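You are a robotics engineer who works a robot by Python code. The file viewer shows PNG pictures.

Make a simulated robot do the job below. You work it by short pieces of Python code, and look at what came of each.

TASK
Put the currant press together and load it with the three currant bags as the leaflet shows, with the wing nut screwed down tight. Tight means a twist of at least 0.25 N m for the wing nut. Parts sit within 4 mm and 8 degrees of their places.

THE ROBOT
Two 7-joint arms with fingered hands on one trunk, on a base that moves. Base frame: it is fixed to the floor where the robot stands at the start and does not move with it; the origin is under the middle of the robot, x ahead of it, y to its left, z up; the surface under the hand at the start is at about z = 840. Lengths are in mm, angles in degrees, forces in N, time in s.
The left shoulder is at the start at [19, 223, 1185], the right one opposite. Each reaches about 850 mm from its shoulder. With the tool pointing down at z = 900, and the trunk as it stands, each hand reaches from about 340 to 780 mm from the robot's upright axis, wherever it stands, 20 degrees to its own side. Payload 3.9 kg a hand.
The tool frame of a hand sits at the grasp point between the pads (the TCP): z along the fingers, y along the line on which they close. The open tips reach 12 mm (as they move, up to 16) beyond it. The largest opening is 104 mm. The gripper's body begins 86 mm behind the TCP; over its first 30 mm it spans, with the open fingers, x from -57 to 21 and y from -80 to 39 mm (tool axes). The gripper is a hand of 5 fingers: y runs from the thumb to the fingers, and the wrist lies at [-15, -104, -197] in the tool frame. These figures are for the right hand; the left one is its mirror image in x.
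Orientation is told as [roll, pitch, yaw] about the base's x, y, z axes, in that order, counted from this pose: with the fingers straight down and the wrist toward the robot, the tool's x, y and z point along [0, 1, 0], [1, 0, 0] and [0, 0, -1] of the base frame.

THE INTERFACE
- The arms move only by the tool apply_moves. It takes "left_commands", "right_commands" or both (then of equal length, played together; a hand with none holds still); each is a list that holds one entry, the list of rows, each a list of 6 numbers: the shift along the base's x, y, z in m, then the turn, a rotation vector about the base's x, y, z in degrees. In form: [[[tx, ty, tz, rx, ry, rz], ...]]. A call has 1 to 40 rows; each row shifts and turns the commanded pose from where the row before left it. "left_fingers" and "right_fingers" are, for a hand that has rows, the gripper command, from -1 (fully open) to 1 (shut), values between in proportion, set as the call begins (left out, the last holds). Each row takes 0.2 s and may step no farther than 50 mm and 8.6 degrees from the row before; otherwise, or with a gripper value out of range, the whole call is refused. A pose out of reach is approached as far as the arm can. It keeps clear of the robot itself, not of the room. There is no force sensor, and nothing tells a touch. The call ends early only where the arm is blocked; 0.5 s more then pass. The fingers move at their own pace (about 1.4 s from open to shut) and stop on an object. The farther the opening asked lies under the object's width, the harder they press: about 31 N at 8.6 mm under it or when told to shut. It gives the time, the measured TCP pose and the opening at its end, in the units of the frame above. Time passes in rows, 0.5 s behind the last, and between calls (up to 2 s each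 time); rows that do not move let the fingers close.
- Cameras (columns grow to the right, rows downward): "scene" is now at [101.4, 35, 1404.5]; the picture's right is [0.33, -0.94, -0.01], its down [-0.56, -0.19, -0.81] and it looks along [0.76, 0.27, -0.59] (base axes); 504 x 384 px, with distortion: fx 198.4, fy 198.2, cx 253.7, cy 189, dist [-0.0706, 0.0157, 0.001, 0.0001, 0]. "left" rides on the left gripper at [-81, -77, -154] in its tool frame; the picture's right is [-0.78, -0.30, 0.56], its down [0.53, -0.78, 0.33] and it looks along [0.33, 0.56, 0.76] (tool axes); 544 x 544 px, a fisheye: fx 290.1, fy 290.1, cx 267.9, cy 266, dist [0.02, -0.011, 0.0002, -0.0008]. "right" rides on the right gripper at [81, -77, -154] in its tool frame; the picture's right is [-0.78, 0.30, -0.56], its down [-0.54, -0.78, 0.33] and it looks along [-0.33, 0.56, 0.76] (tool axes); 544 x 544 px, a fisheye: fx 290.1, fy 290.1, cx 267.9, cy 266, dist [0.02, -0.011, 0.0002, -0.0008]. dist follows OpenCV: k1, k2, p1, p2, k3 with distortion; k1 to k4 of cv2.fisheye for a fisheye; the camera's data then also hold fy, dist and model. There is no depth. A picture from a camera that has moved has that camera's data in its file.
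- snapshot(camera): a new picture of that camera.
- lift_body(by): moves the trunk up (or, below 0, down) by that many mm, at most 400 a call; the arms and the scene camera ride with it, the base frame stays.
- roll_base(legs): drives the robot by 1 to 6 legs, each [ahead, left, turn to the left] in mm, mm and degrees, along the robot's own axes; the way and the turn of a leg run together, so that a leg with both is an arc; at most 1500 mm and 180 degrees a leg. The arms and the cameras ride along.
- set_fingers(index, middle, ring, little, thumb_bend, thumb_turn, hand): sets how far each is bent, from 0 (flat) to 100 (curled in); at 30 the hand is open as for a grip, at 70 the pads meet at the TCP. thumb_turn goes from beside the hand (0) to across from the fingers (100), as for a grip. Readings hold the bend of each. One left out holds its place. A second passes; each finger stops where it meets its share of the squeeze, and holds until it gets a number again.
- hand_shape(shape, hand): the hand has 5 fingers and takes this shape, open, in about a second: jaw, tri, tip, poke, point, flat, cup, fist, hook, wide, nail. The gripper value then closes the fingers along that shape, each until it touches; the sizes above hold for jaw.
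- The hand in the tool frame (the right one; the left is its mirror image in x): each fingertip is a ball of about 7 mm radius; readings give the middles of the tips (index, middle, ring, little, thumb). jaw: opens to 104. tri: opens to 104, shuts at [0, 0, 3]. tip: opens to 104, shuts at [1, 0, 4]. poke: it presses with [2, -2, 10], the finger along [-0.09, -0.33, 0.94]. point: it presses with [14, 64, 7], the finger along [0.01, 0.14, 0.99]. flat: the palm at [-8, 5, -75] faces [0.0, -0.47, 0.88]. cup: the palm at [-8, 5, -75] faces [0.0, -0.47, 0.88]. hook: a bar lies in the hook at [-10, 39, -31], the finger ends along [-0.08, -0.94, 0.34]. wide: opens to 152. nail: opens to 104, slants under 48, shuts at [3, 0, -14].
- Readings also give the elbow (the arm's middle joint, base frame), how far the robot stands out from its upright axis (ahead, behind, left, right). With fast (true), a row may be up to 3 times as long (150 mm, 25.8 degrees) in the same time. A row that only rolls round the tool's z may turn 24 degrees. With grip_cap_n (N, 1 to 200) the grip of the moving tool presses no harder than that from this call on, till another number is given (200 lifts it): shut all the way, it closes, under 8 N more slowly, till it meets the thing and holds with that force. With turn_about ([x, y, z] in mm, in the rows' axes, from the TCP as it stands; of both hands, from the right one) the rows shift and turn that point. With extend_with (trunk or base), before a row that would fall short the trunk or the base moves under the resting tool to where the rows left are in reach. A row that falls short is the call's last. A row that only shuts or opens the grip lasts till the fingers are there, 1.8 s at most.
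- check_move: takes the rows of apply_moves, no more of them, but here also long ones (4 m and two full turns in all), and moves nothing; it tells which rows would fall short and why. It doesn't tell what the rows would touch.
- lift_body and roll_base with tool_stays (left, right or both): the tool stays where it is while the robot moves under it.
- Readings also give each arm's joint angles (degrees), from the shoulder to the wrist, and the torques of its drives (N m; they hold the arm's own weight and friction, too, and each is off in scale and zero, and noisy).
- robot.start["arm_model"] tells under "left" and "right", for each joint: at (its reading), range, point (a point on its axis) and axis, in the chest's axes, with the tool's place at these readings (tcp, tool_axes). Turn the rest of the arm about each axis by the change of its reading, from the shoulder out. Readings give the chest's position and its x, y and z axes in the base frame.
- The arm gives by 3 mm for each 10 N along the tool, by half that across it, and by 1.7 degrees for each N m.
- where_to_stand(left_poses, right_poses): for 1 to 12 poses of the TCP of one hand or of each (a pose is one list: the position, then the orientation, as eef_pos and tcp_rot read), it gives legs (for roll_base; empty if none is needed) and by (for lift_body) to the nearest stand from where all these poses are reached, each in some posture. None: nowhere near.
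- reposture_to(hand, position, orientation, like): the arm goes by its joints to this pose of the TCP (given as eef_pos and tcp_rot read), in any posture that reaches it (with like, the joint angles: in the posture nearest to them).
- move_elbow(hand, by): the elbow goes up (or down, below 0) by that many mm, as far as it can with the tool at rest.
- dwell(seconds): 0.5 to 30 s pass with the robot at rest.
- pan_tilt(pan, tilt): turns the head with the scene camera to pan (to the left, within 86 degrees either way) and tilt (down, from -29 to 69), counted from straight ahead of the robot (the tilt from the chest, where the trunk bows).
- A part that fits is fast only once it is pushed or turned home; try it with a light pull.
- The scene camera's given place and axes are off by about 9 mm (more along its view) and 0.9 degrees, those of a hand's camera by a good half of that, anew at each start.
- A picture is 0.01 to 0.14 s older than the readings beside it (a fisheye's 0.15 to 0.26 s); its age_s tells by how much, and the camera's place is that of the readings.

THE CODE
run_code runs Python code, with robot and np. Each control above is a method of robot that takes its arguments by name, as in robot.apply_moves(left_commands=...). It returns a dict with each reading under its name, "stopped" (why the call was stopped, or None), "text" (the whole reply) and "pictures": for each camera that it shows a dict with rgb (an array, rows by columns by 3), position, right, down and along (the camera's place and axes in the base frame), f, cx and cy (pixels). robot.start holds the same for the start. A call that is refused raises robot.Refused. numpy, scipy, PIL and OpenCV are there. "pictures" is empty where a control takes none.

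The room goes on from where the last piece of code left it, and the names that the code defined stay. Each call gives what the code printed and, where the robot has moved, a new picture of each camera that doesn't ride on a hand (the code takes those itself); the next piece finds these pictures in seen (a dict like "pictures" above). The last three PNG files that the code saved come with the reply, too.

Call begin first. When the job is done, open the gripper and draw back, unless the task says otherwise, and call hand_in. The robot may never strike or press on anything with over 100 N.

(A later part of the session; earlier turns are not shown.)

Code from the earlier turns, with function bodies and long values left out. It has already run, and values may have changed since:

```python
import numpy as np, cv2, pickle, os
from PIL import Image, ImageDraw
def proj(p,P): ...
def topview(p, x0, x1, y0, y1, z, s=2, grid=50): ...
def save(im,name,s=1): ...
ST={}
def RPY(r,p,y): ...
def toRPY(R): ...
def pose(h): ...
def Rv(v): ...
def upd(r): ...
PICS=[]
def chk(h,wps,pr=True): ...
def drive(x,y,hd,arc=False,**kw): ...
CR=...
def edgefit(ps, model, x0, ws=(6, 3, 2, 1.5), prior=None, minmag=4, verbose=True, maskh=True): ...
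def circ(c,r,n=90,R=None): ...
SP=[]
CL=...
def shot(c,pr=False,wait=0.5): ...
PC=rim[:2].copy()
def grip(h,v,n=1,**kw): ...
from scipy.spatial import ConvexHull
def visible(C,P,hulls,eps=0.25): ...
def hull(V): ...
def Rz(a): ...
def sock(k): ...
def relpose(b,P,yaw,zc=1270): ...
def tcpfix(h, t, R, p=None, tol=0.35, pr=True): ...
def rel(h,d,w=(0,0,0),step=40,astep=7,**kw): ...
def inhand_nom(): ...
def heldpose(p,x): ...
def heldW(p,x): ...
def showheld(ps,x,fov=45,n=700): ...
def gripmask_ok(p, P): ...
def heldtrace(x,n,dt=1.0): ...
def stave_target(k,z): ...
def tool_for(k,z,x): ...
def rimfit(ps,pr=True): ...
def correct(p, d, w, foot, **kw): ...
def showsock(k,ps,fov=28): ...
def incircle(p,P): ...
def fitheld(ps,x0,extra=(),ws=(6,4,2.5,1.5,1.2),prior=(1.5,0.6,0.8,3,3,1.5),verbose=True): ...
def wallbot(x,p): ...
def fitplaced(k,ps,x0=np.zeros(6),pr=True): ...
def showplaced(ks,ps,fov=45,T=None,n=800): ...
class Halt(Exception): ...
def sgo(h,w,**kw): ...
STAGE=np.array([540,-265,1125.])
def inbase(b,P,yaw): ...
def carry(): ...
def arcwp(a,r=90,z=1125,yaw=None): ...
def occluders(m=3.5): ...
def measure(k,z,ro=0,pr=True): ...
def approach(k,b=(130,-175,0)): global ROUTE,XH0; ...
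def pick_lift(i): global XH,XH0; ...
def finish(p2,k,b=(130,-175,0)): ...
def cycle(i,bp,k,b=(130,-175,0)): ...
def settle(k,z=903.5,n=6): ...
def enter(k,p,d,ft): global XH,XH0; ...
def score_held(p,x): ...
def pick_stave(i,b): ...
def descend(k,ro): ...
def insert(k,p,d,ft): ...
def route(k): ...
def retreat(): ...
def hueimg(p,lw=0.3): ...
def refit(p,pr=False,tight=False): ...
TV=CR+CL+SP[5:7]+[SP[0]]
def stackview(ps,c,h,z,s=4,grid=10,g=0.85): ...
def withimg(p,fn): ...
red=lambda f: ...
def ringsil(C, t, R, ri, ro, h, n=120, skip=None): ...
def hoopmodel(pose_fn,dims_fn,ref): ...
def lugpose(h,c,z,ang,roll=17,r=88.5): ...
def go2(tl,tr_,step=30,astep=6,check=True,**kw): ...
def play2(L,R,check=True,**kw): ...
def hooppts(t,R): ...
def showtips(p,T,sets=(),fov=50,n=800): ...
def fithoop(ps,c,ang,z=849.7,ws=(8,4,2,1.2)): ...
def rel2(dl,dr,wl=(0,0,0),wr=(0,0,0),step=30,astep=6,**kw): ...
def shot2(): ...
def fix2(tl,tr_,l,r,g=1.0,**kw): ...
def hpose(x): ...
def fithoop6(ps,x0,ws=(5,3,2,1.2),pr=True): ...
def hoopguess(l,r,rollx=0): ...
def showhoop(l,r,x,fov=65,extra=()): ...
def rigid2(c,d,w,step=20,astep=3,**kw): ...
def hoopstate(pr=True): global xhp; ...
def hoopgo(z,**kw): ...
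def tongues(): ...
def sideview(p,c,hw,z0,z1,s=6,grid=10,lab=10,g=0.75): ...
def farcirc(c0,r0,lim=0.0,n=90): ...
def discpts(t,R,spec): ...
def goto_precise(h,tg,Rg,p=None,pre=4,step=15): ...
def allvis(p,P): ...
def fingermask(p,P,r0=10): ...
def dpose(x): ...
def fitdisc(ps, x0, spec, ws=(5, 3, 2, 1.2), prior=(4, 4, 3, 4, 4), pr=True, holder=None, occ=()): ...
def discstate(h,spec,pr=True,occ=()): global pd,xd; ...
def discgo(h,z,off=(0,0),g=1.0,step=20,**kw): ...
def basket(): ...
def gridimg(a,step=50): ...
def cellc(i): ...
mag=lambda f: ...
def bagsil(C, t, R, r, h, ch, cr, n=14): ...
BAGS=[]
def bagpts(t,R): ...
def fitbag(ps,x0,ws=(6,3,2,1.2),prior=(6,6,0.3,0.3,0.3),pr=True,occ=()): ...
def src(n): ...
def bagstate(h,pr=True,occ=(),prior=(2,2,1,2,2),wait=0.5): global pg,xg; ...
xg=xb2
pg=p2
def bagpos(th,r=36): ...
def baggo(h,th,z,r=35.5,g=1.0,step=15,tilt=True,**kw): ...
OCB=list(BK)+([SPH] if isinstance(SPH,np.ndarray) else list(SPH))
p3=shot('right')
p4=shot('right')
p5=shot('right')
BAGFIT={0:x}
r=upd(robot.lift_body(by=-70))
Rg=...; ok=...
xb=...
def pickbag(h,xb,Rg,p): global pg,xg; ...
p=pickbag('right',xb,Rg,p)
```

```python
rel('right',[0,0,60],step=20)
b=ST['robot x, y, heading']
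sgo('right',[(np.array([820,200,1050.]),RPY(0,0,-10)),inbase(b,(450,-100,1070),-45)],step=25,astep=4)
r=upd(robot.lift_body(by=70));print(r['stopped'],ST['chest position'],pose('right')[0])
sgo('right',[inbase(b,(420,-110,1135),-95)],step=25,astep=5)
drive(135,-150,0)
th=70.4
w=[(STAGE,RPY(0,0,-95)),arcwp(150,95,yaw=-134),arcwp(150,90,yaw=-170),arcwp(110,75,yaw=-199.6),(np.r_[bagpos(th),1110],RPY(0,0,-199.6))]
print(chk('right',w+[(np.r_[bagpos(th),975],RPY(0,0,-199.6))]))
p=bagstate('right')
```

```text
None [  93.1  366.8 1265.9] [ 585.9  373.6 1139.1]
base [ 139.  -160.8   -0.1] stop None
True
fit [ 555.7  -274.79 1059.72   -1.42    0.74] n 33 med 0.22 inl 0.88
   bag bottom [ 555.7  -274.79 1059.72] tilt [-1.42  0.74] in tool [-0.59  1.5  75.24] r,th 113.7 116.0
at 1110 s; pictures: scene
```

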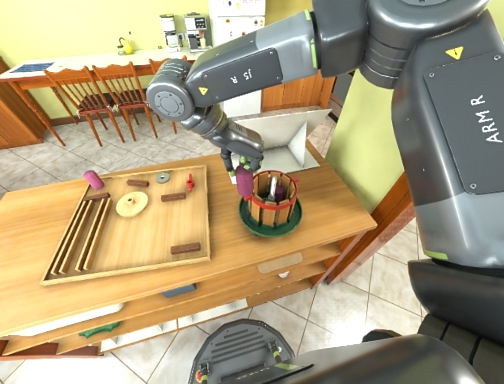

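```python
sgo('right',w,step=20,astep=6)
p=bagstate('right');print(p['tv'],toRPY(p['Rv']))
baggo('right',th,1010)
p=bagstate('right');print(p['tv'],toRPY(p['Rv']))
baggo('right',th,975,g=0.8)
p=bagstate('right',occ=OCB);print(p['tv'],toRPY(p['Rv']))
save(showtips(p,p['tv']-[0,0,45],[(bagpts(*dpose(xg)),(0,255,0)),(bagpts(*dpose(BAGFIT[0])),(0,255,255))],fov=60),'a')
```

```text
fit [ 616.95 -343.05 1032.8     0.62    0.75] n 28 med 0.24 inl 0.86
   bag bottom [ 616.95 -343.05 1032.8 ] tilt [0.62 0.75] in tool [ 1.07  1.08 74.94] r,th 34.4 70.7
[ 618.2 -342.2 1107.7] [  0.1   0.2 160.5]
fit [ 617.23 -342.35 1012.11    0.11   -0.12] n 31 med 0.28 inl 0.94
   bag bottom [ 617.23 -342.35 1012.11] tilt [ 0.11 -0.12] in tool [ 1.34  0.85 74.55] r,th 35.2 71.8
[ 617.3 -340.7 1086.7] [  0.2   1.1 160.4]
fit [ 618.78 -341.11  973.73    0.29   -0.43] n 27 med 0.21 inl 0.93
   bag bottom [ 618.78 -341.11  973.73] tilt [ 0.29 -0.43] in tool [ 0.37  1.48 74.45] r,th 36.7 70.4
[ 619.1 -340.5 1048.2] [  0.2   1.  160.5]
at 1119 s; pictures: scene, a.png
```

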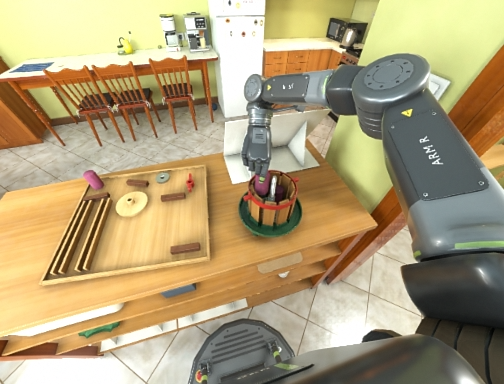

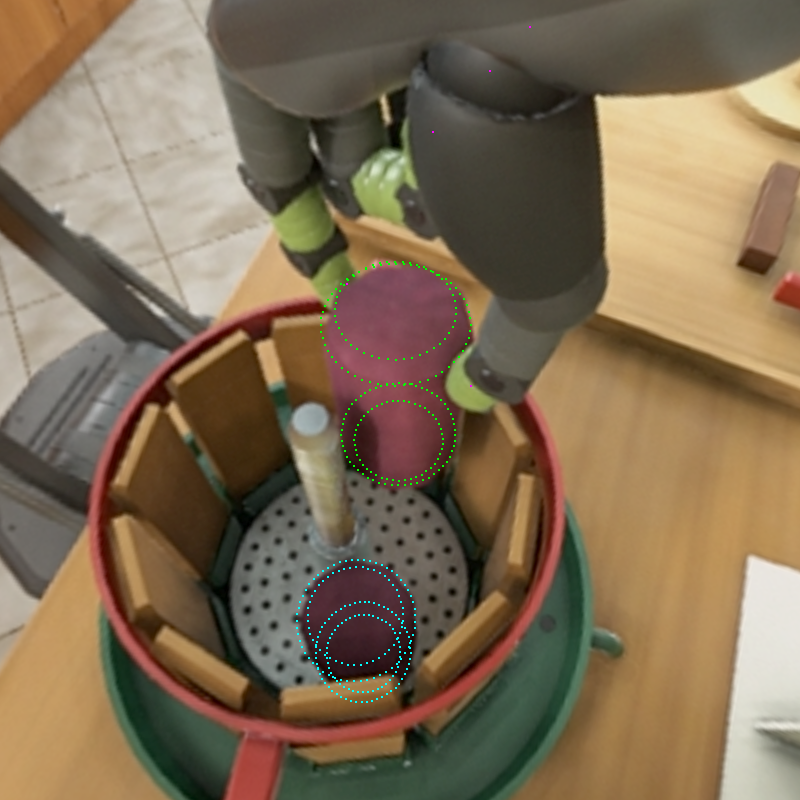

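```python
B0P=[p3,p4,p5,p]
BAGFIT[0]=fitbag(B0P,BAGFIT[0],prior=(3,3,0.5,0.7,0.7),occ=OCB);print(BAGFIT[0][:2]-bagpos(310.4,35.5))
baggo('right',th,935,g=0.8,tilt=False)
p=bagstate('right',occ=OCB,prior=(1,1,0.5,1,1));print(p['tv'],toRPY(p['Rv']))
it=np.array([0.8,1.1,74.6])
t=p['tv']+p['Rv']@it;print(t,bagpos(th,35.5))
rel('right',np.r_[(bagpos(th,35.5)-t[:2])*0.7,985-p['tv'][2]],step=7)
p=bagstate('right',occ=OCB,prior=(1,1,0.5,1,1));print(p['tv'],toRPY(p['Rv']))
t=p['tv']+p['Rv']@it;print(t,bagpos(th,35.5))
save(showtips(p,p['tv']-[0,0,25],[(bagpts(*dpose(xg)),(0,255,0)),(bagpts(*dpose(BAGFIT[0])),(0,255,255))],fov=60),'a')
```

```text
fit [ 626.5  -403.06  880.33    0.38    0.96] n 19 med 0.28 inl 0.95
[-2.6 -0.1]
fit [ 618.53 -341.91  935.28    0.35    0.21] n 9 med 0.34 inl 0.89
   bag bottom [ 618.53 -341.91  935.28] tilt [0.35 0.21] in tool [ 0.24  0.99 74.5 ] r,th 36.0 69.6
[ 618.4 -341.4 1009.8] [  0.2   1.  160.5]
[ 618.2 -342.4  935.2] [ 618.  -342.5]
fit [ 618.13 -341.12  911.86    0.08    0.26] n 20 med 0.26 inl 0.85
   bag bottom [ 618.13 -341.12  911.86] tilt [0.08 0.26] in tool [ 0.78  1.54 74.47] r,th 36.8 70.7
[ 618.7 -340.2  986.3] [  0.2   1.  160.4]
[ 618.5 -341.3  911.7] [ 618.  -342.5]
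at 1122 s; pictures: scene, a.png
```

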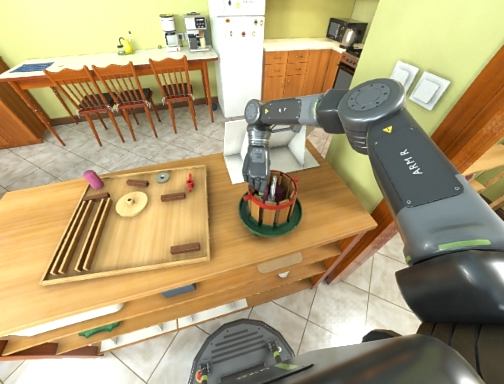

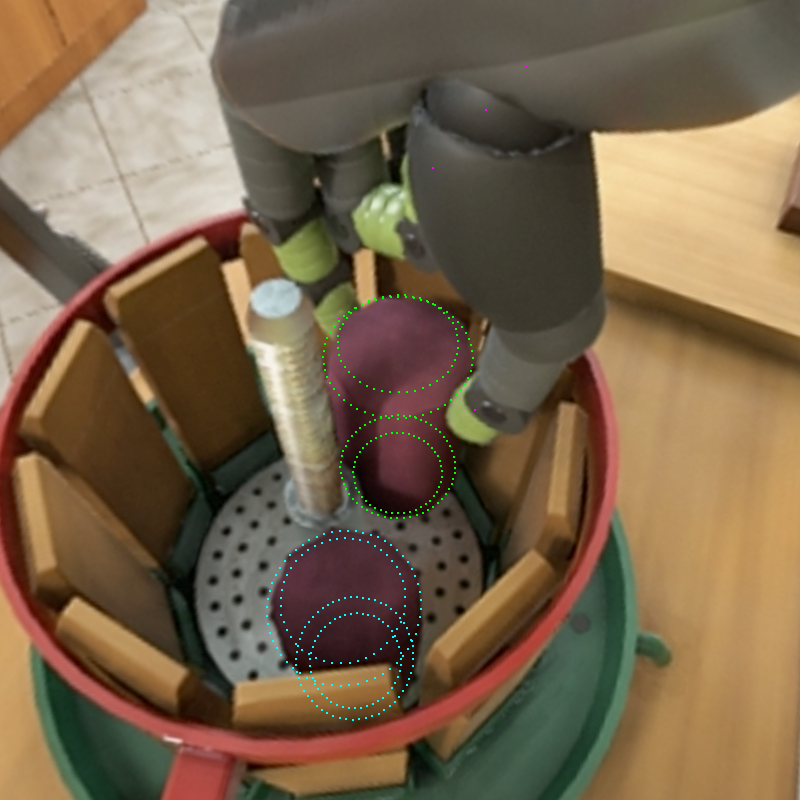

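```python
rel('right',[-0.4,-1.0,-8],step=4)
p2=shot('right');print(p2['tv'],p2['tv']+p2['Rv']@it)
grip('right',0.04)
p3=shot('right');print(p3['tv'],p3['tips'][[0,4]])
rel('right',[0,0,40],step=15)
p4=shot('right')
rel('right',[0,0,70],step=25)
p5=shot('right')
B1P=[p3,p4,p5]
x=fitbag(B1P,np.r_[bagpos(th,35.5),879.3,0,0],prior=(4,4,1,1,1),occ=OCB);BAGFIT[1]=x;print(x[:2]-bagpos(th,35.5))
save(Image.fromarray(np.hstack([np.array(showtips(q,np.r_[PC,930],[(bagpts(*dpose(x)),(0,255,0)),(bagpts(*dpose(BAGFIT[0])),(0,255,255))],fov=45,n=600)) for q in(p3,p4,p5)])),'a')
```

```text
[ 618.5 -343.9  977.2] [ 618.3 -344.9  902.6]
grip right 0.04 open 49.1 tips [[-0.6, 31.2, 3.9], [-9.4, -3.4, -48.0], [-24.3, -6.8, -56.9], [-37.1, -7.4, -64.8], [-0.4, -33.0, 2.7]] [51.0, 93.0, 96.0, 98.0, 50.0, 100.0]
[ 618.4 -343.8  977.4] [[ -0.6  31.2   3.9]
 [ -0.4 -33.    2.7]]
fit [ 614.65 -340.62  879.81   -0.25   -0.2 ] n 27 med 0.31 inl 0.89
[-3.4  1.8]
at 1129 s; pictures: scene, a.png
```

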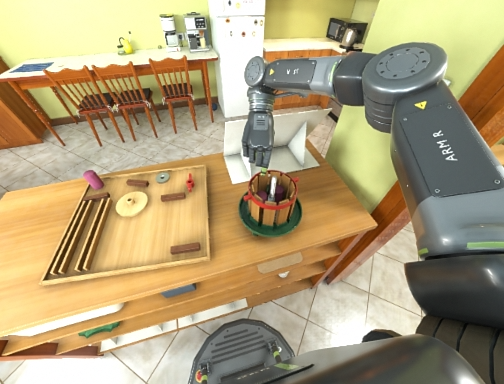

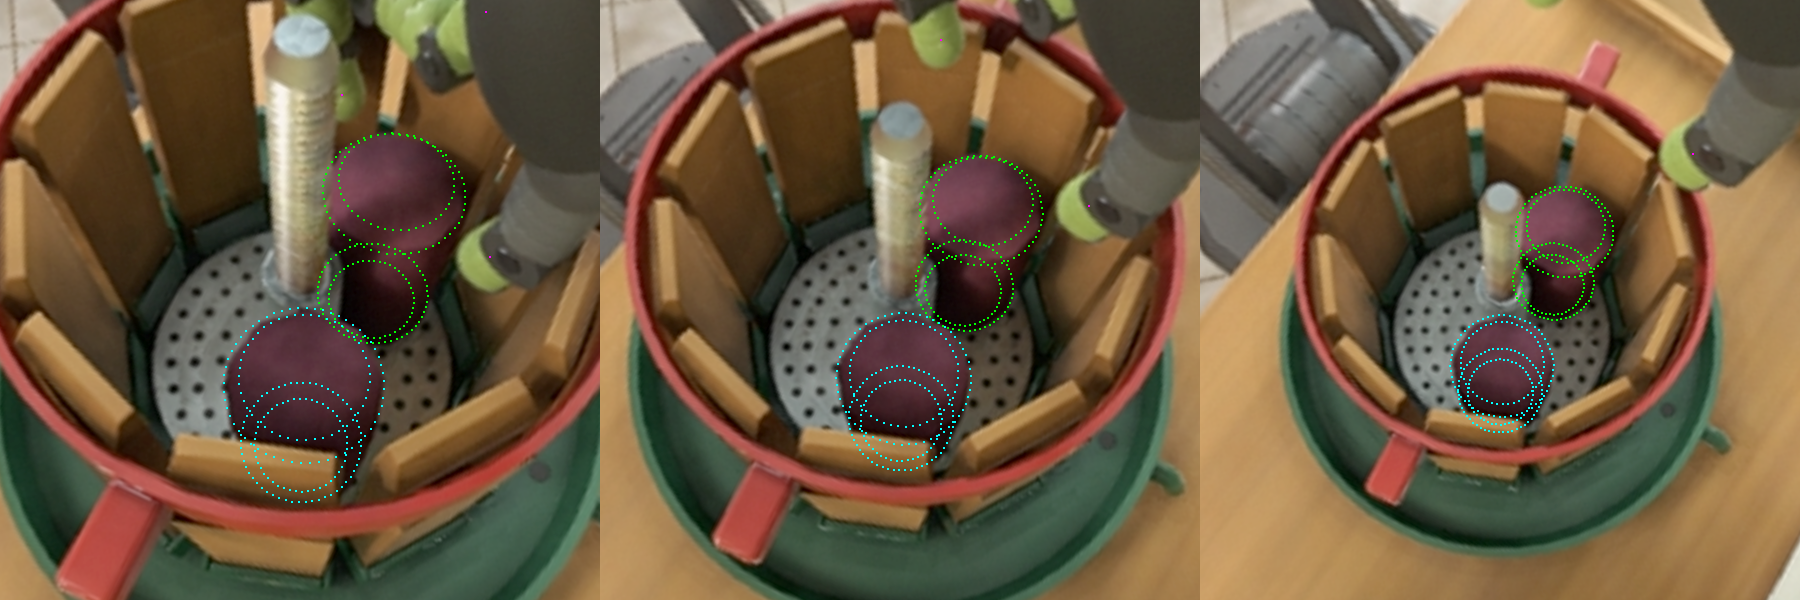

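```python
wb=[(np.r_[bagpos(th),1110],RPY(0,0,-199.6)),arcwp(110,75,yaw=-199.6),arcwp(150,90,yaw=-170),arcwp(150,95,yaw=-134),(STAGE,RPY(0,0,-95))]
sgo('right',wb,step=30,astep=7)
B1P.append(shot('right'))
b=ST['robot x, y, heading']
sgo('right',[inbase(b,(440,-90,1145),-50),inbase(b,(450,-60,1145),-15)],step=30,astep=7)
drive(125,440,13)
r=upd(robot.lift_body(by=-70));print(r['stopped'],ST['chest position'],ST['stands out'])
for yaw in(-5,-10,0,5):
    Rg=RPY(0,0,yaw)
    ok=chk('right',[(np.r_[BAGS[2][:2],1010],Rg),(np.r_[BAGS[2][:2],915],Rg)]);print(yaw,ok)
    if ok:break
if ok:
    grip('right',-0.25)
    sgo('right',[(np.r_[BAGS[2][:2]-[60,0],1050],Rg),(np.r_[BAGS[2][:2],975],Rg)],step=30)
    p=shot('right',pr=True)
    xb=fitbag([p],np.r_[BAGS[2][:2],848.2,0,0])
    save(showtips(p,np.r_[BAGS[2][:2],900],[(bagpts(*dpose(xb)),(0,255,0))],fov=70),'a')
```

```text
base [123.3 455.1  13. ] stop None
None [ 101.1  451.4 1194.6] [507.0, 362.0, 599.0, 409.0]
-5 True
grip right -0.25 open 62.7 tips [[-0.1, 38.9, 4.4], [-9.4, -3.4, -48.0], [-25.0, -6.5, -55.6], [-36.3, -8.3, -61.6], [0.4, -39.9, 3.1]] [45.0, 93.0, 95.0, 96.0, 47.0, 100.0]
loc n 211 near 1 [-0.07 -0.24  0.15 -0.04  0.04 -0.06] tcp [911.4  274.21 972.12] [ 0.11  0.02 -5.06]
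fit [912.39 273.05 848.36   0.06   0.11] n 45 med 0.27 inl 0.84
at 1149 s; pictures: scene, a.png
```

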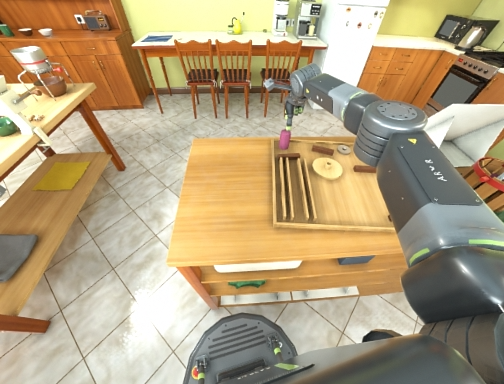

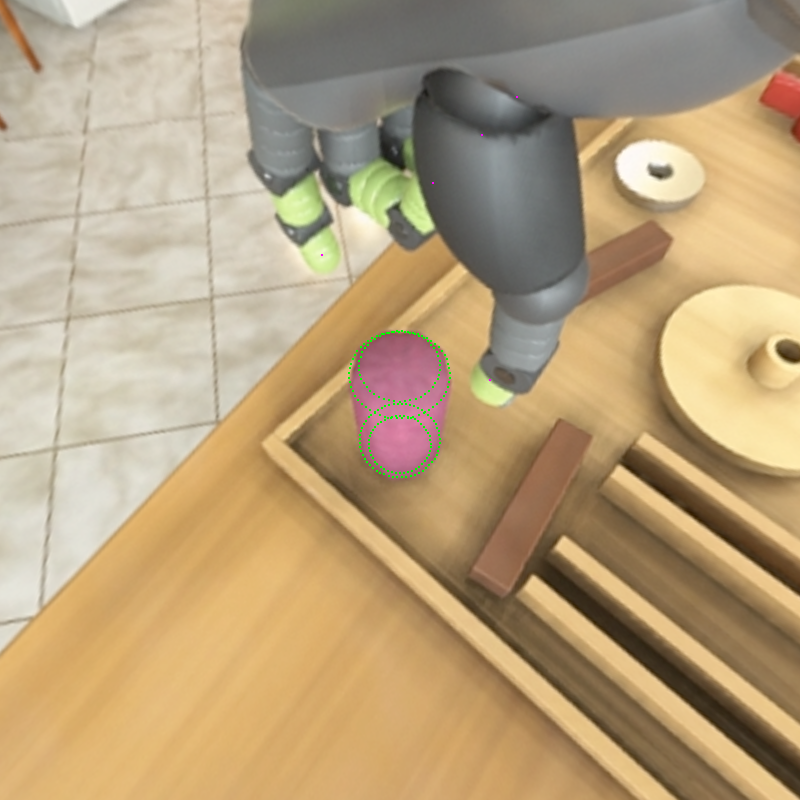

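```python
p=pickbag('right',xb,Rg,p)
```

```text
fix [  1.49  -1.21 -49.52] [-0.11 -0.01  0.06]
fix [ 0.39  2.   -5.99] [-0.15 -0.01  0.03]
[911.7 274.  921.3] [ 0.1  0.  -5. ]
fit [911.62 273.11 848.53   0.09   0.17] n 42 med 0.28 inl 0.88
err [-0.  -0.9  1.3]
grip right 1 open 37.5 tips [[-0.3, 24.2, 4.5], [-9.3, -4.7, -52.4], [-24.9, -7.0, -60.0], [-36.3, -8.0, -65.6], [-0.2, -28.0, 3.6]] [56.0, 96.0, 98.0, 99.0, 55.0, 100.0]
fit [912.14 273.22 848.55   0.25   0.55] n 34 med 0.22 inl 0.88
fit [913.04 271.99 863.2   -0.18   0.44] n 34 med 0.19 inl 0.88
   bag bottom [913.04 271.99 863.2 ] tilt [-0.18  0.44] in tool [-1.65 -0.68 73.67] r,th 717.2 64.6
at 1155 s; pictures: scene, a.png
```

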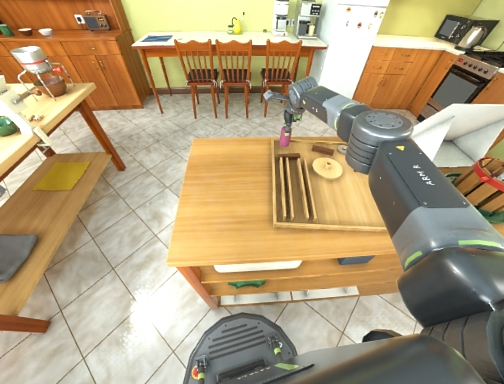

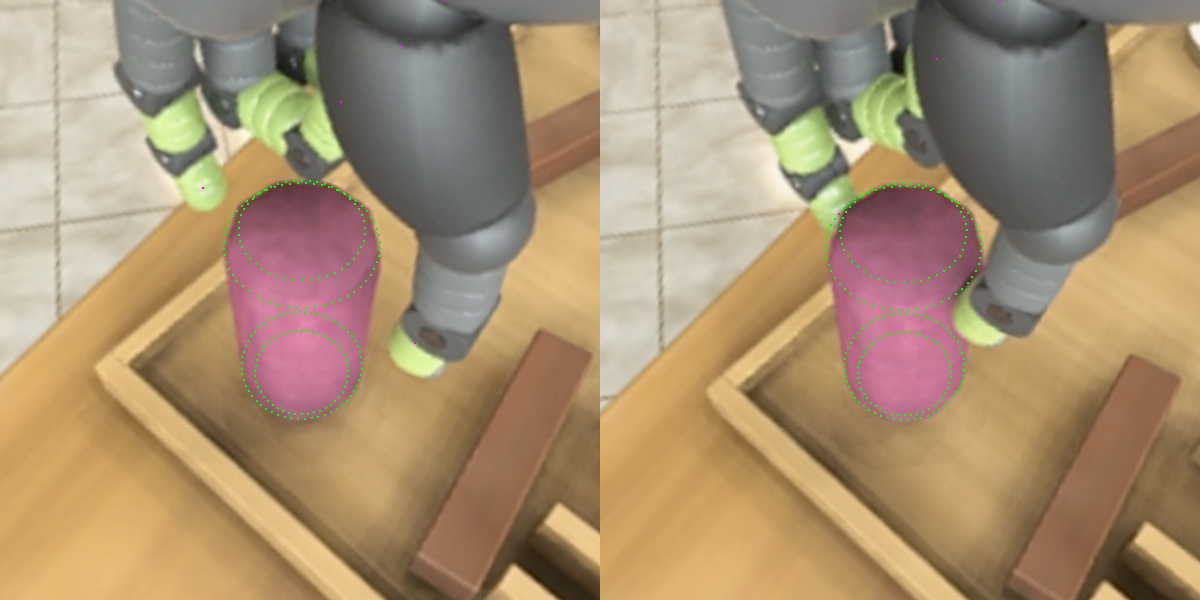

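```python
rel('right',[0,0,60],step=20)
b=ST['robot x, y, heading']
sgo('right',[(np.array([820,280,1050.]),RPY(0,0,-10)),inbase(b,(450,-100,1070),-45)],step=25,astep=4)
r=upd(robot.lift_body(by=70));print(r['stopped'],ST['chest position'],pose('right')[0])
sgo('right',[inbase(b,(420,-110,1135),-80)],step=25,astep=5)
drive(125,-165,0)
th=190.4
w=[(np.r_[bagpos(th,45),1130],RPY(0,0,-79.6)),(np.r_[bagpos(th),1110],RPY(0,0,-79.6))]
print(chk('right',w+[(np.r_[bagpos(th),975],RPY(0,0,-79.6))]))
p=bagstate('right')
sgo('right',w,step=20,astep=6)
p=bagstate('right');print(p['tv'],toRPY(p['Rv']))
baggo('right',th,1005)
p=bagstate('right');print(p['tv'],toRPY(p['Rv']))
save(showtips(p,p['tv']-[0,0,45],[(bagpts(*dpose(xg)),(0,255,0)),(bagpts(*dpose(BAGFIT[0])),(0,255,255)),(bagpts(*dpose(BAGFIT[1])),(0,255,255))],fov=60),'a')
```

```text
None [  93.7  451.  1261.6] [ 583.8  460.2 1138.8]
base [ 119.3 -164.8   -0.1] stop None
True
fit [ 540.44 -274.31 1063.22   -1.64   -0.18] n 30 med 0.21 inl 0.9
   bag bottom [ 540.44 -274.31 1063.22] tilt [-1.64 -0.18] in tool [-1.22  0.55 74.  ] r,th 122.0 122.6
fit [ 570.32 -383.02 1036.72   -1.51   -0.15] n 33 med 0.31 inl 0.94
   bag bottom [ 570.32 -383.02 1036.72] tilt [-1.51 -0.15] in tool [-0.99  0.3  73.7 ] r,th 36.4 189.6
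[ 571.1 -382.3 1110.4] [  0.   -0.2 -79.4]
fit [ 570.38 -381.82 1004.51    0.34    0.37] n 32 med 0.22 inl 0.91
   bag bottom [ 570.38 -381.82 1004.51] tilt [0.34 0.37] in tool [-1.3  -0.07 73.49] r,th 36.0 189.8
[ 571.8 -383.2 1078. ] [  0.1   1.2 -79.5]
at 1174 s; pictures: scene, a.png
```

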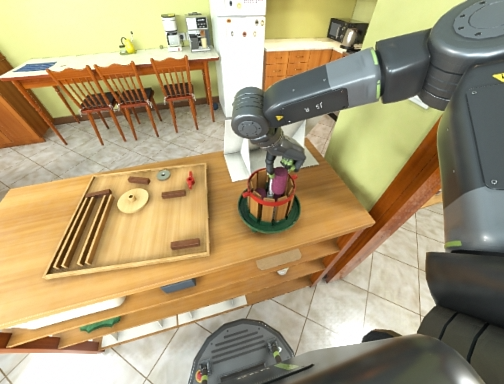

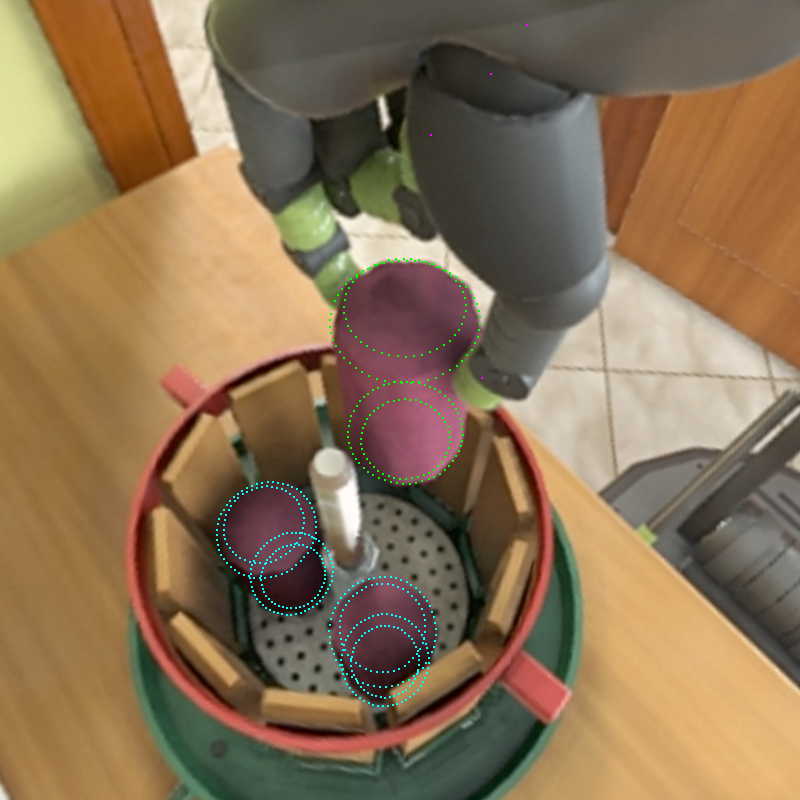

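```python
B0P.append(p);B1P.append(p)
baggo('right',th,960,g=0.8,tilt=False)
p=bagstate('right',occ=OCB,prior=(1,1,0.5,1,1));print(p['tv'],toRPY(p['Rv']));B0P.append(p);B1P.append(p)
it=np.array([-1.15,0.1,73.6])
t=p['tv']+p['Rv']@it;print(t,bagpos(th,35.5))
rel('right',np.r_[(bagpos(th,35.5)-t[:2])*0.7,984-p['tv'][2]],step=10)
p=bagstate('right',occ=OCB,prior=(1,1,0.5,1,1));print(p['tv'],toRPY(p['Rv']))
t=p['tv']+p['Rv']@it;print(t,bagpos(th,35.5))
rel('right',np.r_[(bagpos(th,35.5)-t[:2])*0.7,977.5-p['tv'][2]],step=4)
p=bagstate('right',occ=OCB,prior=(1,1,0.5,1,1));print(p['tv'],toRPY(p['Rv']))
t=p['tv']+p['Rv']@it;print(t,bagpos(th,35.5))
save(showtips(p,p['tv']-[0,0,25],[(bagpts(*dpose(xg)),(0,255,0))],fov=60),'a')
```

```text
fit [ 570.98 -383.75  961.86    0.65    0.32] n 18 med 0.12 inl 0.83
   bag bottom [ 570.98 -383.75  961.86] tilt [0.65 0.32] in tool [-1.54  0.09 73.47] r,th 35.9 193.4
[ 572.6 -385.5 1035.3] [  0.2   1.7 -79.5]
[ 571.4 -383.7  961.7] [ 571.2 -382.3]
fit [ 571.36 -381.03  908.24    0.8     0.68] n 3 med 0.2 inl 0.67
   bag bottom [ 571.36 -381.03  908.24] tilt [0.8  0.68] in tool [-1.31  0.27 73.47] r,th 34.7 189.4
[ 572.7 -382.6  981.7] [  0.2   1.6 -79.5]
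[ 571.5 -380.8  908.1] [ 571.2 -382.3]
fit [ 570.77 -382.21  904.54    0.52    0.87] n 5 med 0.3 inl 1.0
   bag bottom [ 570.77 -382.21  904.54] tilt [0.52 0.87] in tool [-1.2   0.65 73.49] r,th 35.4 190.9
[ 571.9 -383.4  978. ] [  0.3   1.6 -79.5]
[ 570.7 -381.7  904.4] [ 571.2 -382.3]
at 1178 s; pictures: scene, a.png
```

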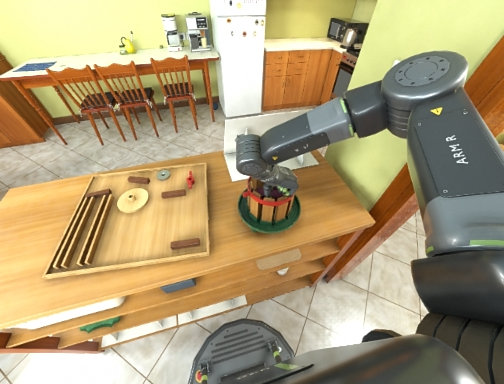

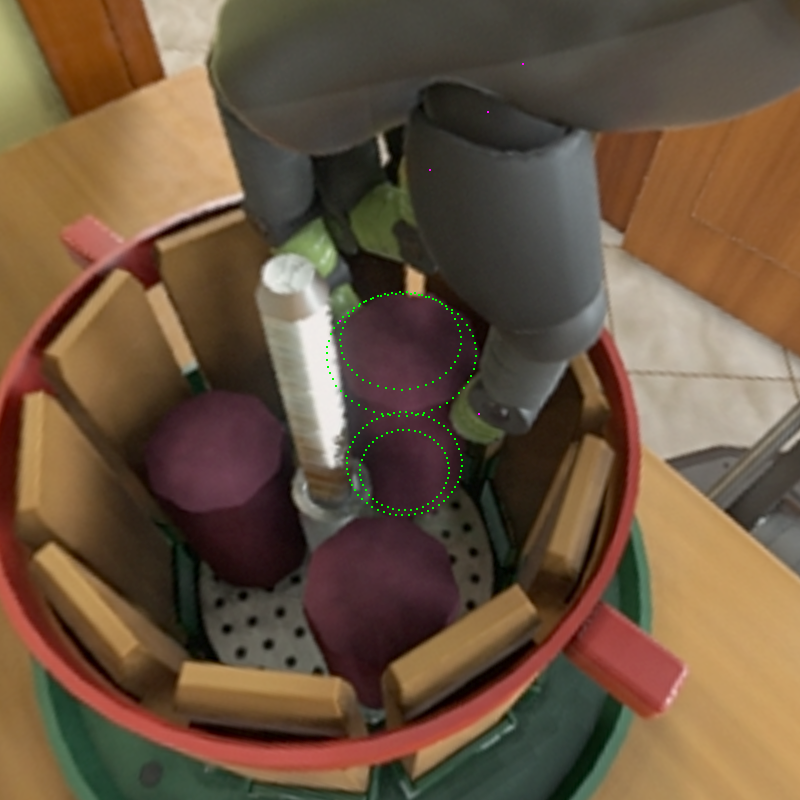

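```python
B0P.append(p);B1P.append(p)
grip('right',1,grip_cap_n=3);grip('right',1,grip_cap_n=1)
p2=shot('right',wait=3);print(p2['tv'],p2['tips'][[0,4]])
grip('right',0.04)
p3=shot('right');print(p3['tv'],p3['tips'][[0,4]])
rel('right',[0,0,40],step=15)
p4=shot('right')
rel('right',[0,0,70],step=25)
p5=shot('right')
B2P=[p3,p4,p5]
x=fitbag(B2P,np.r_[bagpos(th,35.5),879.3,0,0],prior=(4,4,1,1,1),occ=OCB);BAGFIT[2]=x;print(x[:2]-bagpos(th,35.5))
allb=lambda:[(bagpts(*dpose(BAGFIT[k])),(0,255,255*(k<2))) for k in BAGFIT]
save(Image.fromarray(np.hstack([np.array(showtips(q,np.r_[PC,930],allb(),fov=45,n=600)) for q in(p2,p3,p5)])),'a')
```

```text
grip right 1 open 35.8 tips [[-0.3, 24.2, 4.5], [-8.9, -2.2, -58.9], [-24.8, -5.2, -66.0], [-36.3, -5.4, -70.2], [-1.3, -28.3, 3.1]] [56.0, 100.0, 100.0, 100.0, 56.0, 100.0]
grip right 1 open 35.7 tips [[0.3, 25.1, 4.2], [-8.9, -2.6, -51.9], [-25.0, -7.1, -59.7], [-37.4, -8.0, -66.3], [-1.3, -28.3, 3.1]] [55.0, 96.0, 98.0, 99.0, 55.0, 100.0]
[ 571.9 -383.3  978.1] [[ 2.1  2.7  4.5]
 [-0.8 -7.9  3.4]]
grip right 0.04 open 49.7 tips [[0.2, 31.6, 4.2], [-9.2, -4.0, -47.1], [-24.9, -6.7, -54.6], [-36.4, -7.6, -62.7], [-0.2, -32.4, 2.6]] [51.0, 93.0, 95.0, 96.0, 51.0, 100.0]
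[ 571.7 -383.3  978.1] [[  0.2  31.6   4.2]
 [ -0.2 -32.4   2.6]]
fit [ 571.09 -380.43  879.28   -0.02   -0.  ] n 2 med 0.2 inl 1.0
[-0.1  1.9]
at 1188 s; pictures: scene, a.png
```

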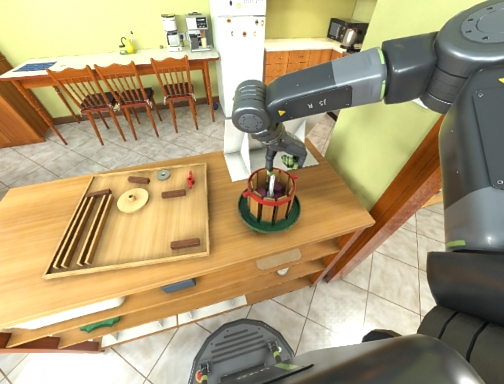

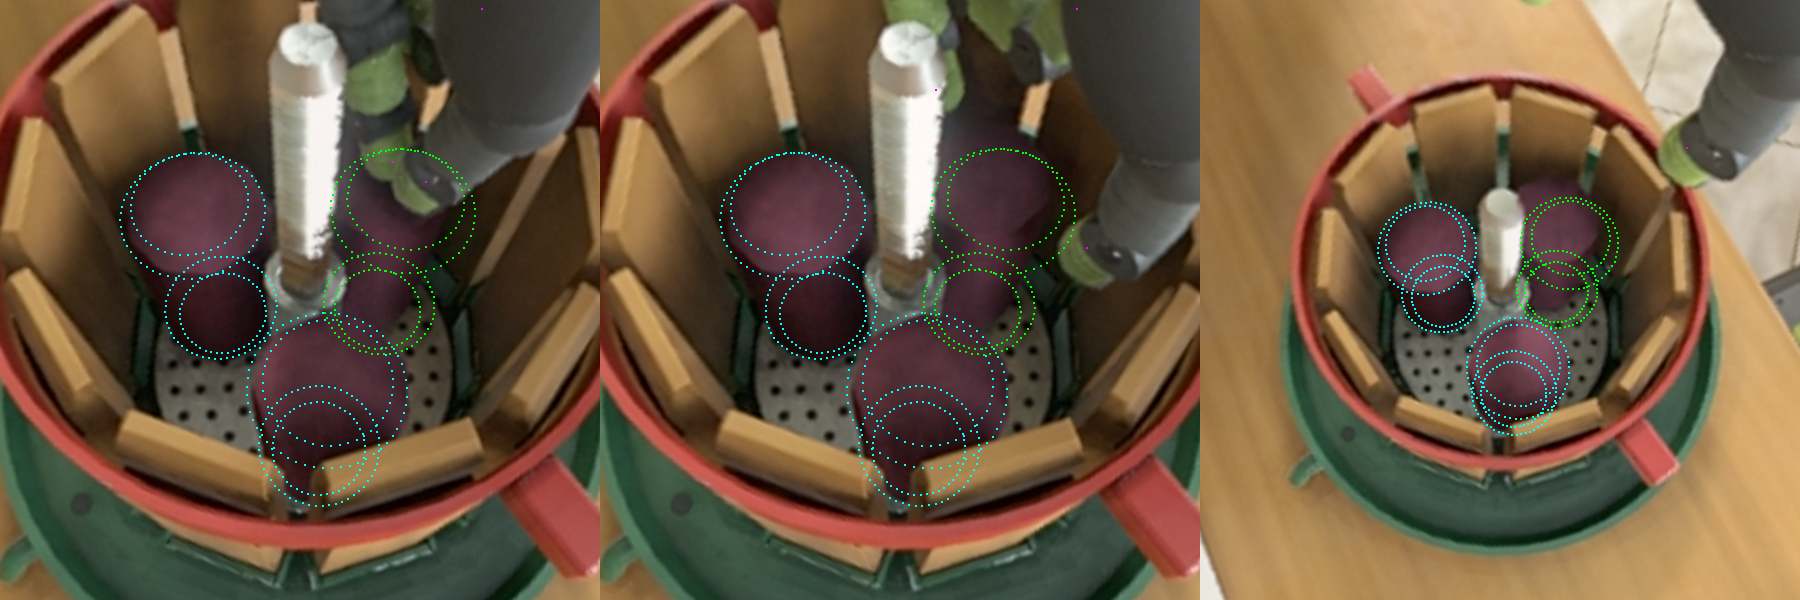

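```python
def over(C,yaw,z=1075,h='right'):
    R=RPY(0,0,yaw);o=R@np.array([81 if h=='right' else -81,-77,-154.])
    return np.r_[np.asarray(C[:2])-o[:2],z],R
TB=[]
for C,yaw in((PC,-80),(PC+[-25,0],-50),(PC+[10,25],-20),(PC+[20,-20],-110)):
    w=[over(C,yaw)]
    if chk('right',w):
        sgo('right',w,step=30);TB.append(shot('right',pr=True))
ims=[np.array(topview(q,PC[0]-70,PC[0]+70,PC[1]-70,PC[1]+70,957,s=4,grid=500)) for q in TB]
save(Image.fromarray(np.vstack([np.hstack(ims[:2]),np.hstack(ims[2:4])])),'a')
```

```text
loc n 68 near 1 [-0.05 -0.23  0.03  0.01  0.02  0.11] tcp [ 538.77 -467.92 1076.01] [  0.15   0.04 -79.97]
loc n 61 near 1 [-0.1  -0.17  0.02 -0.06  0.01  0.08] tcp [ 567.82 -488.49 1074.1 ] [ -0.45  -0.01 -49.88]
loc n 97 near 0 [ 0.04 -0.06 -0.11  0.07 -0.06  0.05] tcp [ 661.03 -452.47 1074.54] [ -0.12  -0.16 -19.89]
loc n 150 near 1 [-0.11  0.03 -0.01  0.01  0.06 -0.02] tcp [ 522.48 -441.46 1075.72] [   0.45    0.09 -109.8 ]
at 1198 s; pictures: scene, a.png
```

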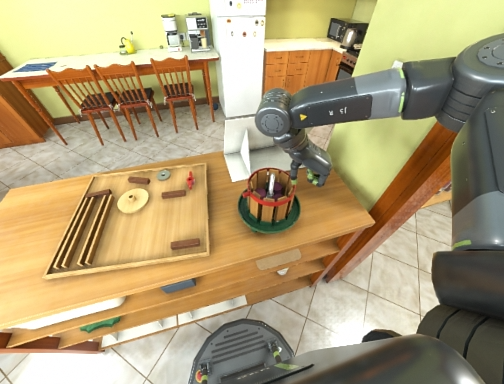

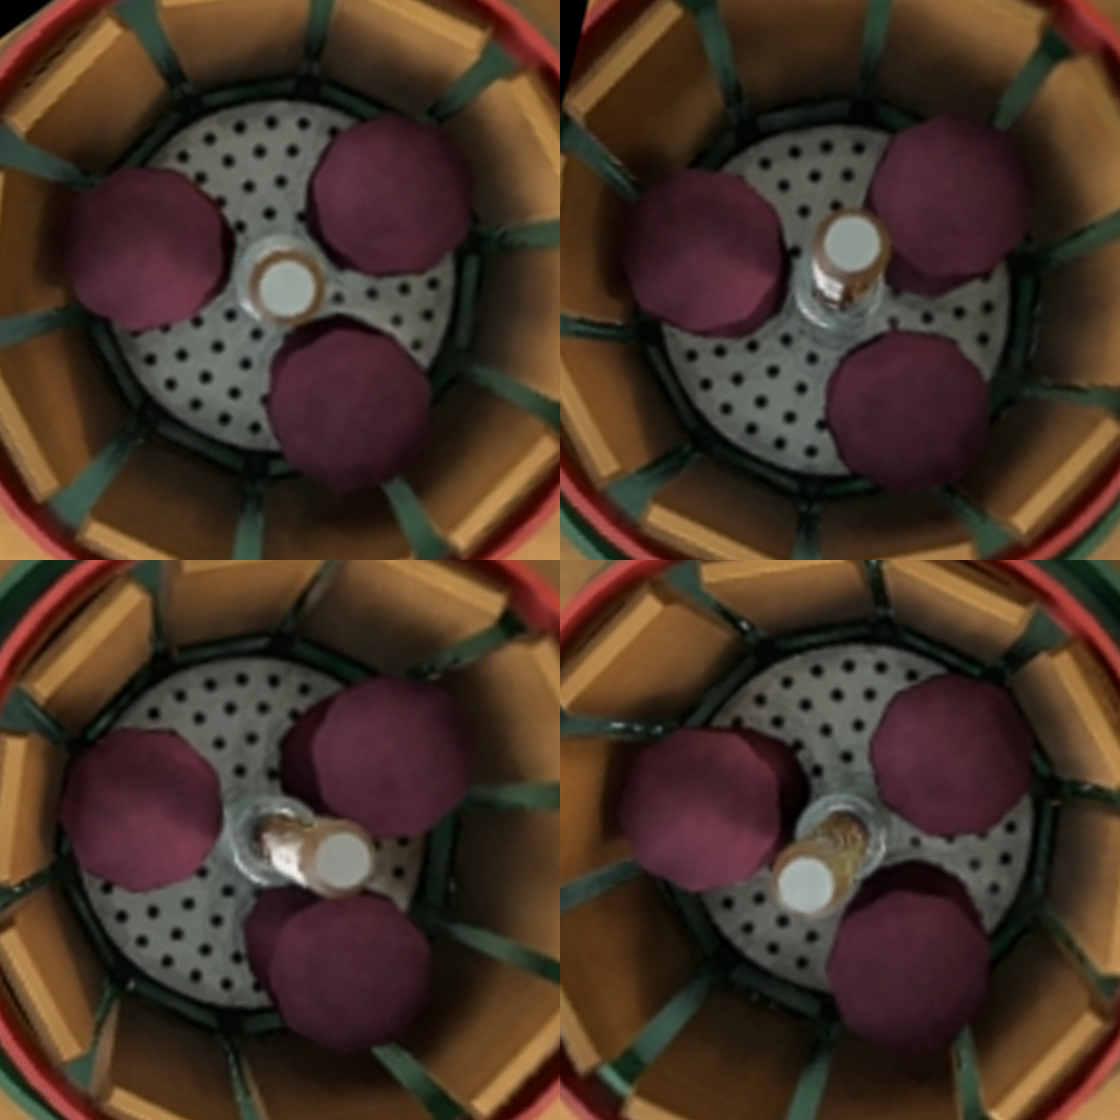

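```python
chroma=lambda f:(f[...,0]+f[...,2]-2*f[...,1])/(f.sum(2)+25)*255
def fitbag2(ps,x0,ws=(5,3,2,1.2),prior=(6,6,0.2,0.5,0.5),pr=True,occ=()):
    VV={};qs=[withimg(p,chroma) for p in ps]
    def sil(C,x):
        t,R=dpose(x);V=t+np.vstack([circ([0,0,z],r,36)[0] for z,r in[(81.2,16.2),(75.2,20.4),(6,20.4),(0,16.2)]])@R.T
        return V
    for p in ps:
        V=sil(p['position'],x0);u=proj(p,V);hv=ConvexHull(u).vertices
        v=np.zeros(len(V),bool);v[hv]=True;v&=incircle(p,V)&fingermask(p,V)
        if occ: v&=visible(p['position'],V,occ,0)
        VV[p['id']]=v
    T0=np.vstack([circ([0,0,0],20,36)[1]]*4)
    def m(x,p):
        v=VV[p['id']];return sil(p['position'],x)[v],T0[v]@dpose(x)[1].T
    return edgefit(qs,m,x0,ws=ws,prior=prior,minmag=8,maskh=False,verbose=pr)
BTH=[310.4,70.4,190.4]
def baghull(x): return hull(bagpts(*dpose(x)))
def fitbags(ps,occ=(),ws=(5,3,2,1.2)):
    for k in range(3):
        oc=OCB+[baghull(BAGFIT[j]) for j in range(3) if j!=k]+list(occ)
        BAGFIT[k]=fitbag2(ps,BAGFIT[k],occ=oc,ws=ws);t,R=dpose(BAGFIT[k]);c=(t+R[:,2]*55)[:2]-PC
        print('  bag',k,'r %.1f th %.1f'%(np.hypot(*c),np.degrees(np.arctan2(c[1],c[0]))%360),'off',c+PC-bagpos(BTH[k],35.5))
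BAGFIT={0:np.r_[PC+[21.3,-28],879.3,0,0],1:np.r_[PC+[7.75,33.5],879.3,0,0],2:np.r_[PC+[-32.5,-17.5],879.3,0,0]}
fitbags(TB)
save(Image.fromarray(np.hstack([np.array(showtips(q,np.r_[PC,930],allb(),fov=35,n=600)) for q in TB[:3]])),'a')
print([ (len(v)) for v in (TV,CR,CL,SP)], len(PICS))
```

```text
fit [ 627.87 -405.23  879.32   -0.78   -0.32] n 115 med 0.31 inl 0.85
  bag 0 r 35.7 th 306.9 off [-1.6 -1.5]
fit [ 613.93 -340.07  879.37    0.45   -0.09] n 115 med 0.34 inl 0.84
  bag 1 r 36.2 th 77.7 off [-4.2  2. ]
fit [ 572.11 -393.59  879.36    0.01    0.6 ] n 122 med 0.42 inl 0.77
  bag 2 r 37.8 th 207.9 off [  1.5 -11.3]
[21, 10, 8, 7] 362
at 1198 s; pictures: a.png
```

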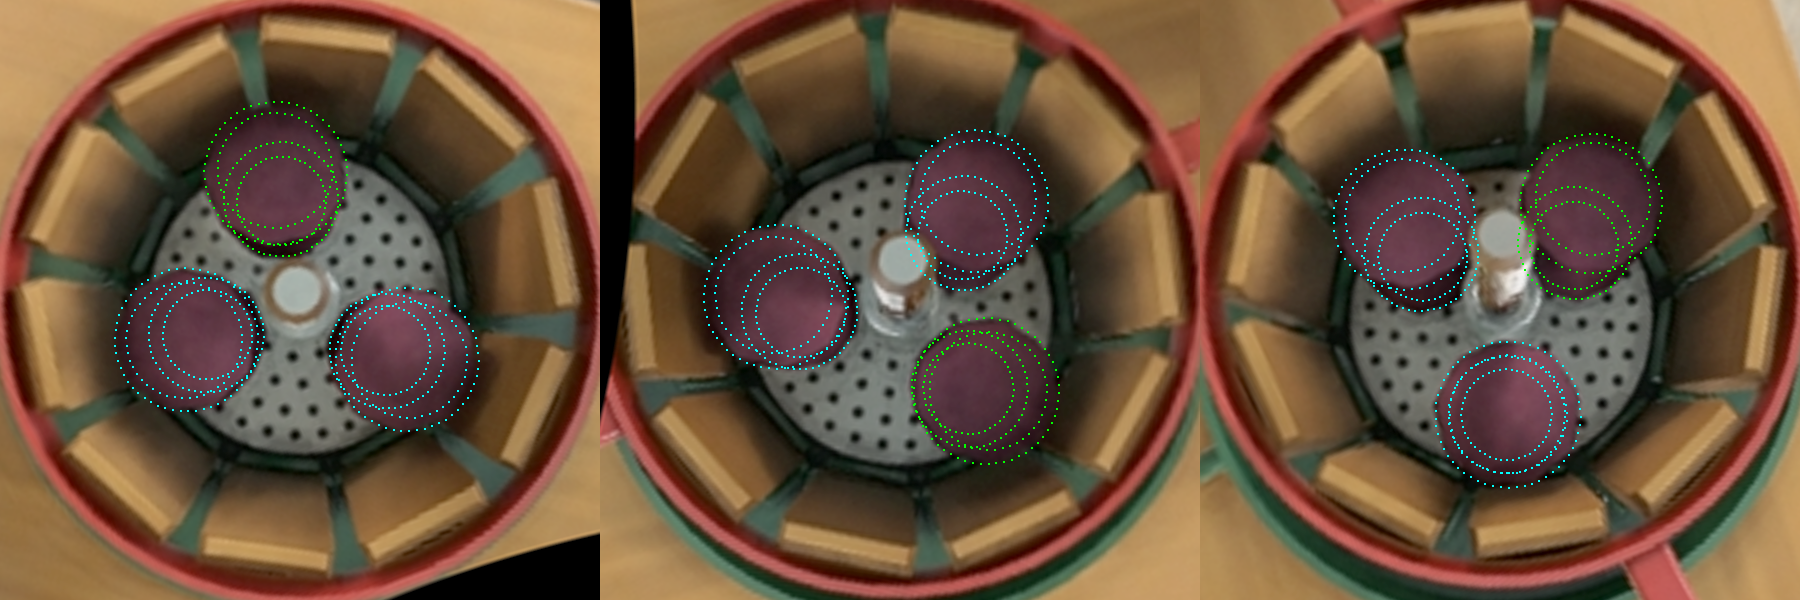

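```python
from scipy.spatial.transform import Rotation as Rot
BLD=np.array([90,20,20.])
def bpose(x,R0): return np.array(x[:3]),Rv(x[3:6])@R0
def boxedges(C,t,R,D,sil_only=False,dens=0.25):
    c=(C-t)@R;P=[];T=[];h=np.array(D)/2
    for a in range(3):
        b,e=[(1,2),(0,2),(0,1)][a]
        for sb in(-1,1):
            for se in(-1,1):
                v1=sb*c[b]>h[b];v2=se*c[e]>h[e]
                if (v1!=v2) or (v1 and v2 and not sil_only):
                    for s in np.linspace(-h[a]+2.5,h[a]-2.5,max(4,int(2*h[a]*dens))):
                        q=np.zeros(3);q[a]=s/h[a];q[b]=sb;q[e]=se;P.append(q);T.append(np.eye(3)[a])
    return np.array(P),np.array(T)
def fitbox(ps,t0,R0,D=None,prior=(6,6,0.3,0.3,0.3,6),ws=(6,3,2,1.2),pr=True,occ=(),dims=False,sil_only=True,fn=None):
    D=BLD if D is None else np.array(D,float);E={}
    qs=ps if fn is None else [withimg(p,fn) for p in ps]
    for p in ps:
        L,T=boxedges(p['position'],t0,R0,D,sil_only);W=t0+(L*D/2)@R0.T;v=incircle(p,W)&fingermask(p,W)
        if occ: v&=visible(p['position'],W,occ,0)
        E[p['id']]=(L[v],T[v])
    qs=[q for q in qs if len(E[q['id']][0])>3]
    def m(x,p):
        L,T=E[p['id']];t,R=bpose(x,R0);return t+(L*(x[6:9] if dims else D)/2)@R.T,T@R.T
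    x0=np.r_[t0,0,0,0];pri=list(prior)
    if dims:x0=np.r_[x0,D];pri+=[3,2,2]
    x=edgefit(qs,m,x0,ws=ws,prior=pri,maskh=False,verbose=pr)
    t,R=bpose(x,R0)
    return (t,R,x[6:9]) if dims else (t,R)
def boxpts(t,R,D=None):
    D=BLD if D is None else np.array(D,float);P=[]
    for a in range(3):
        b,e=[(1,2),(0,2),(0,1)][a]
        for sb in(-1,1):
            for se in(-1,1):
                for s in np.linspace(-1,1,int(D[a]/3)+2):
                    q=np.zeros(3);q[a]=s;q[b]=sb;q[e]=se;P.append(q*D/2)
    return t+np.array(P)@R.T
b=ST['robot x, y, heading']
sgo('right',[(np.array([540,-380,1120.]),RPY(0,0,-80)),inbase(b,(450,-60,1120),-30)],step=30)
drive(110,70,0)
Rg=RPY(0,0,-4)
KP=[]
for w in([(np.array([560,-140,980.]),RPY(0,0,-40))],[(np.array([540,-112,930.]),Rg)]):
    sgo('right',w,step=30);KP.append(shot('right',pr=True))
t,R,D=fitbox(KP,np.array([540,-78,858.2]),Rz(86),ws=(10,6,3,2,1.2),dims=True);print(t,Rot.from_matrix(R).as_euler('xyz',degrees=True),D)
save(Image.fromarray(np.hstack([np.array(showtips(q,t,[(boxpts(t,R,D),(0,255,0))],fov=45,n=700)) for q in KP])),'a')
```

```text
base [114.   69.3  -0.1] stop None
loc n 95 near 1 [ 0.18  0.    0.2  -0.05 -0.04  0.12] tcp [ 561.13 -141.67  979.01] [ -0.06  -0.14 -39.74]
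loc n 80 near 3 [ 0.09 -0.18 -0.14  0.   -0.03  0.03] tcp [ 539.16 -112.73  929.23] [-0.14  0.12 -3.98]
fit [538.73 -81.1  858.31   0.04   0.09  -0.61 106.09  18.41  22.1 ] n 92 med 0.13 inl 0.95
[538.7 -81.1 858.3] [ 0.1 -0.  85.4] [106.1  18.4  22.1]
at 1210 s; pictures: scene, a.png
```

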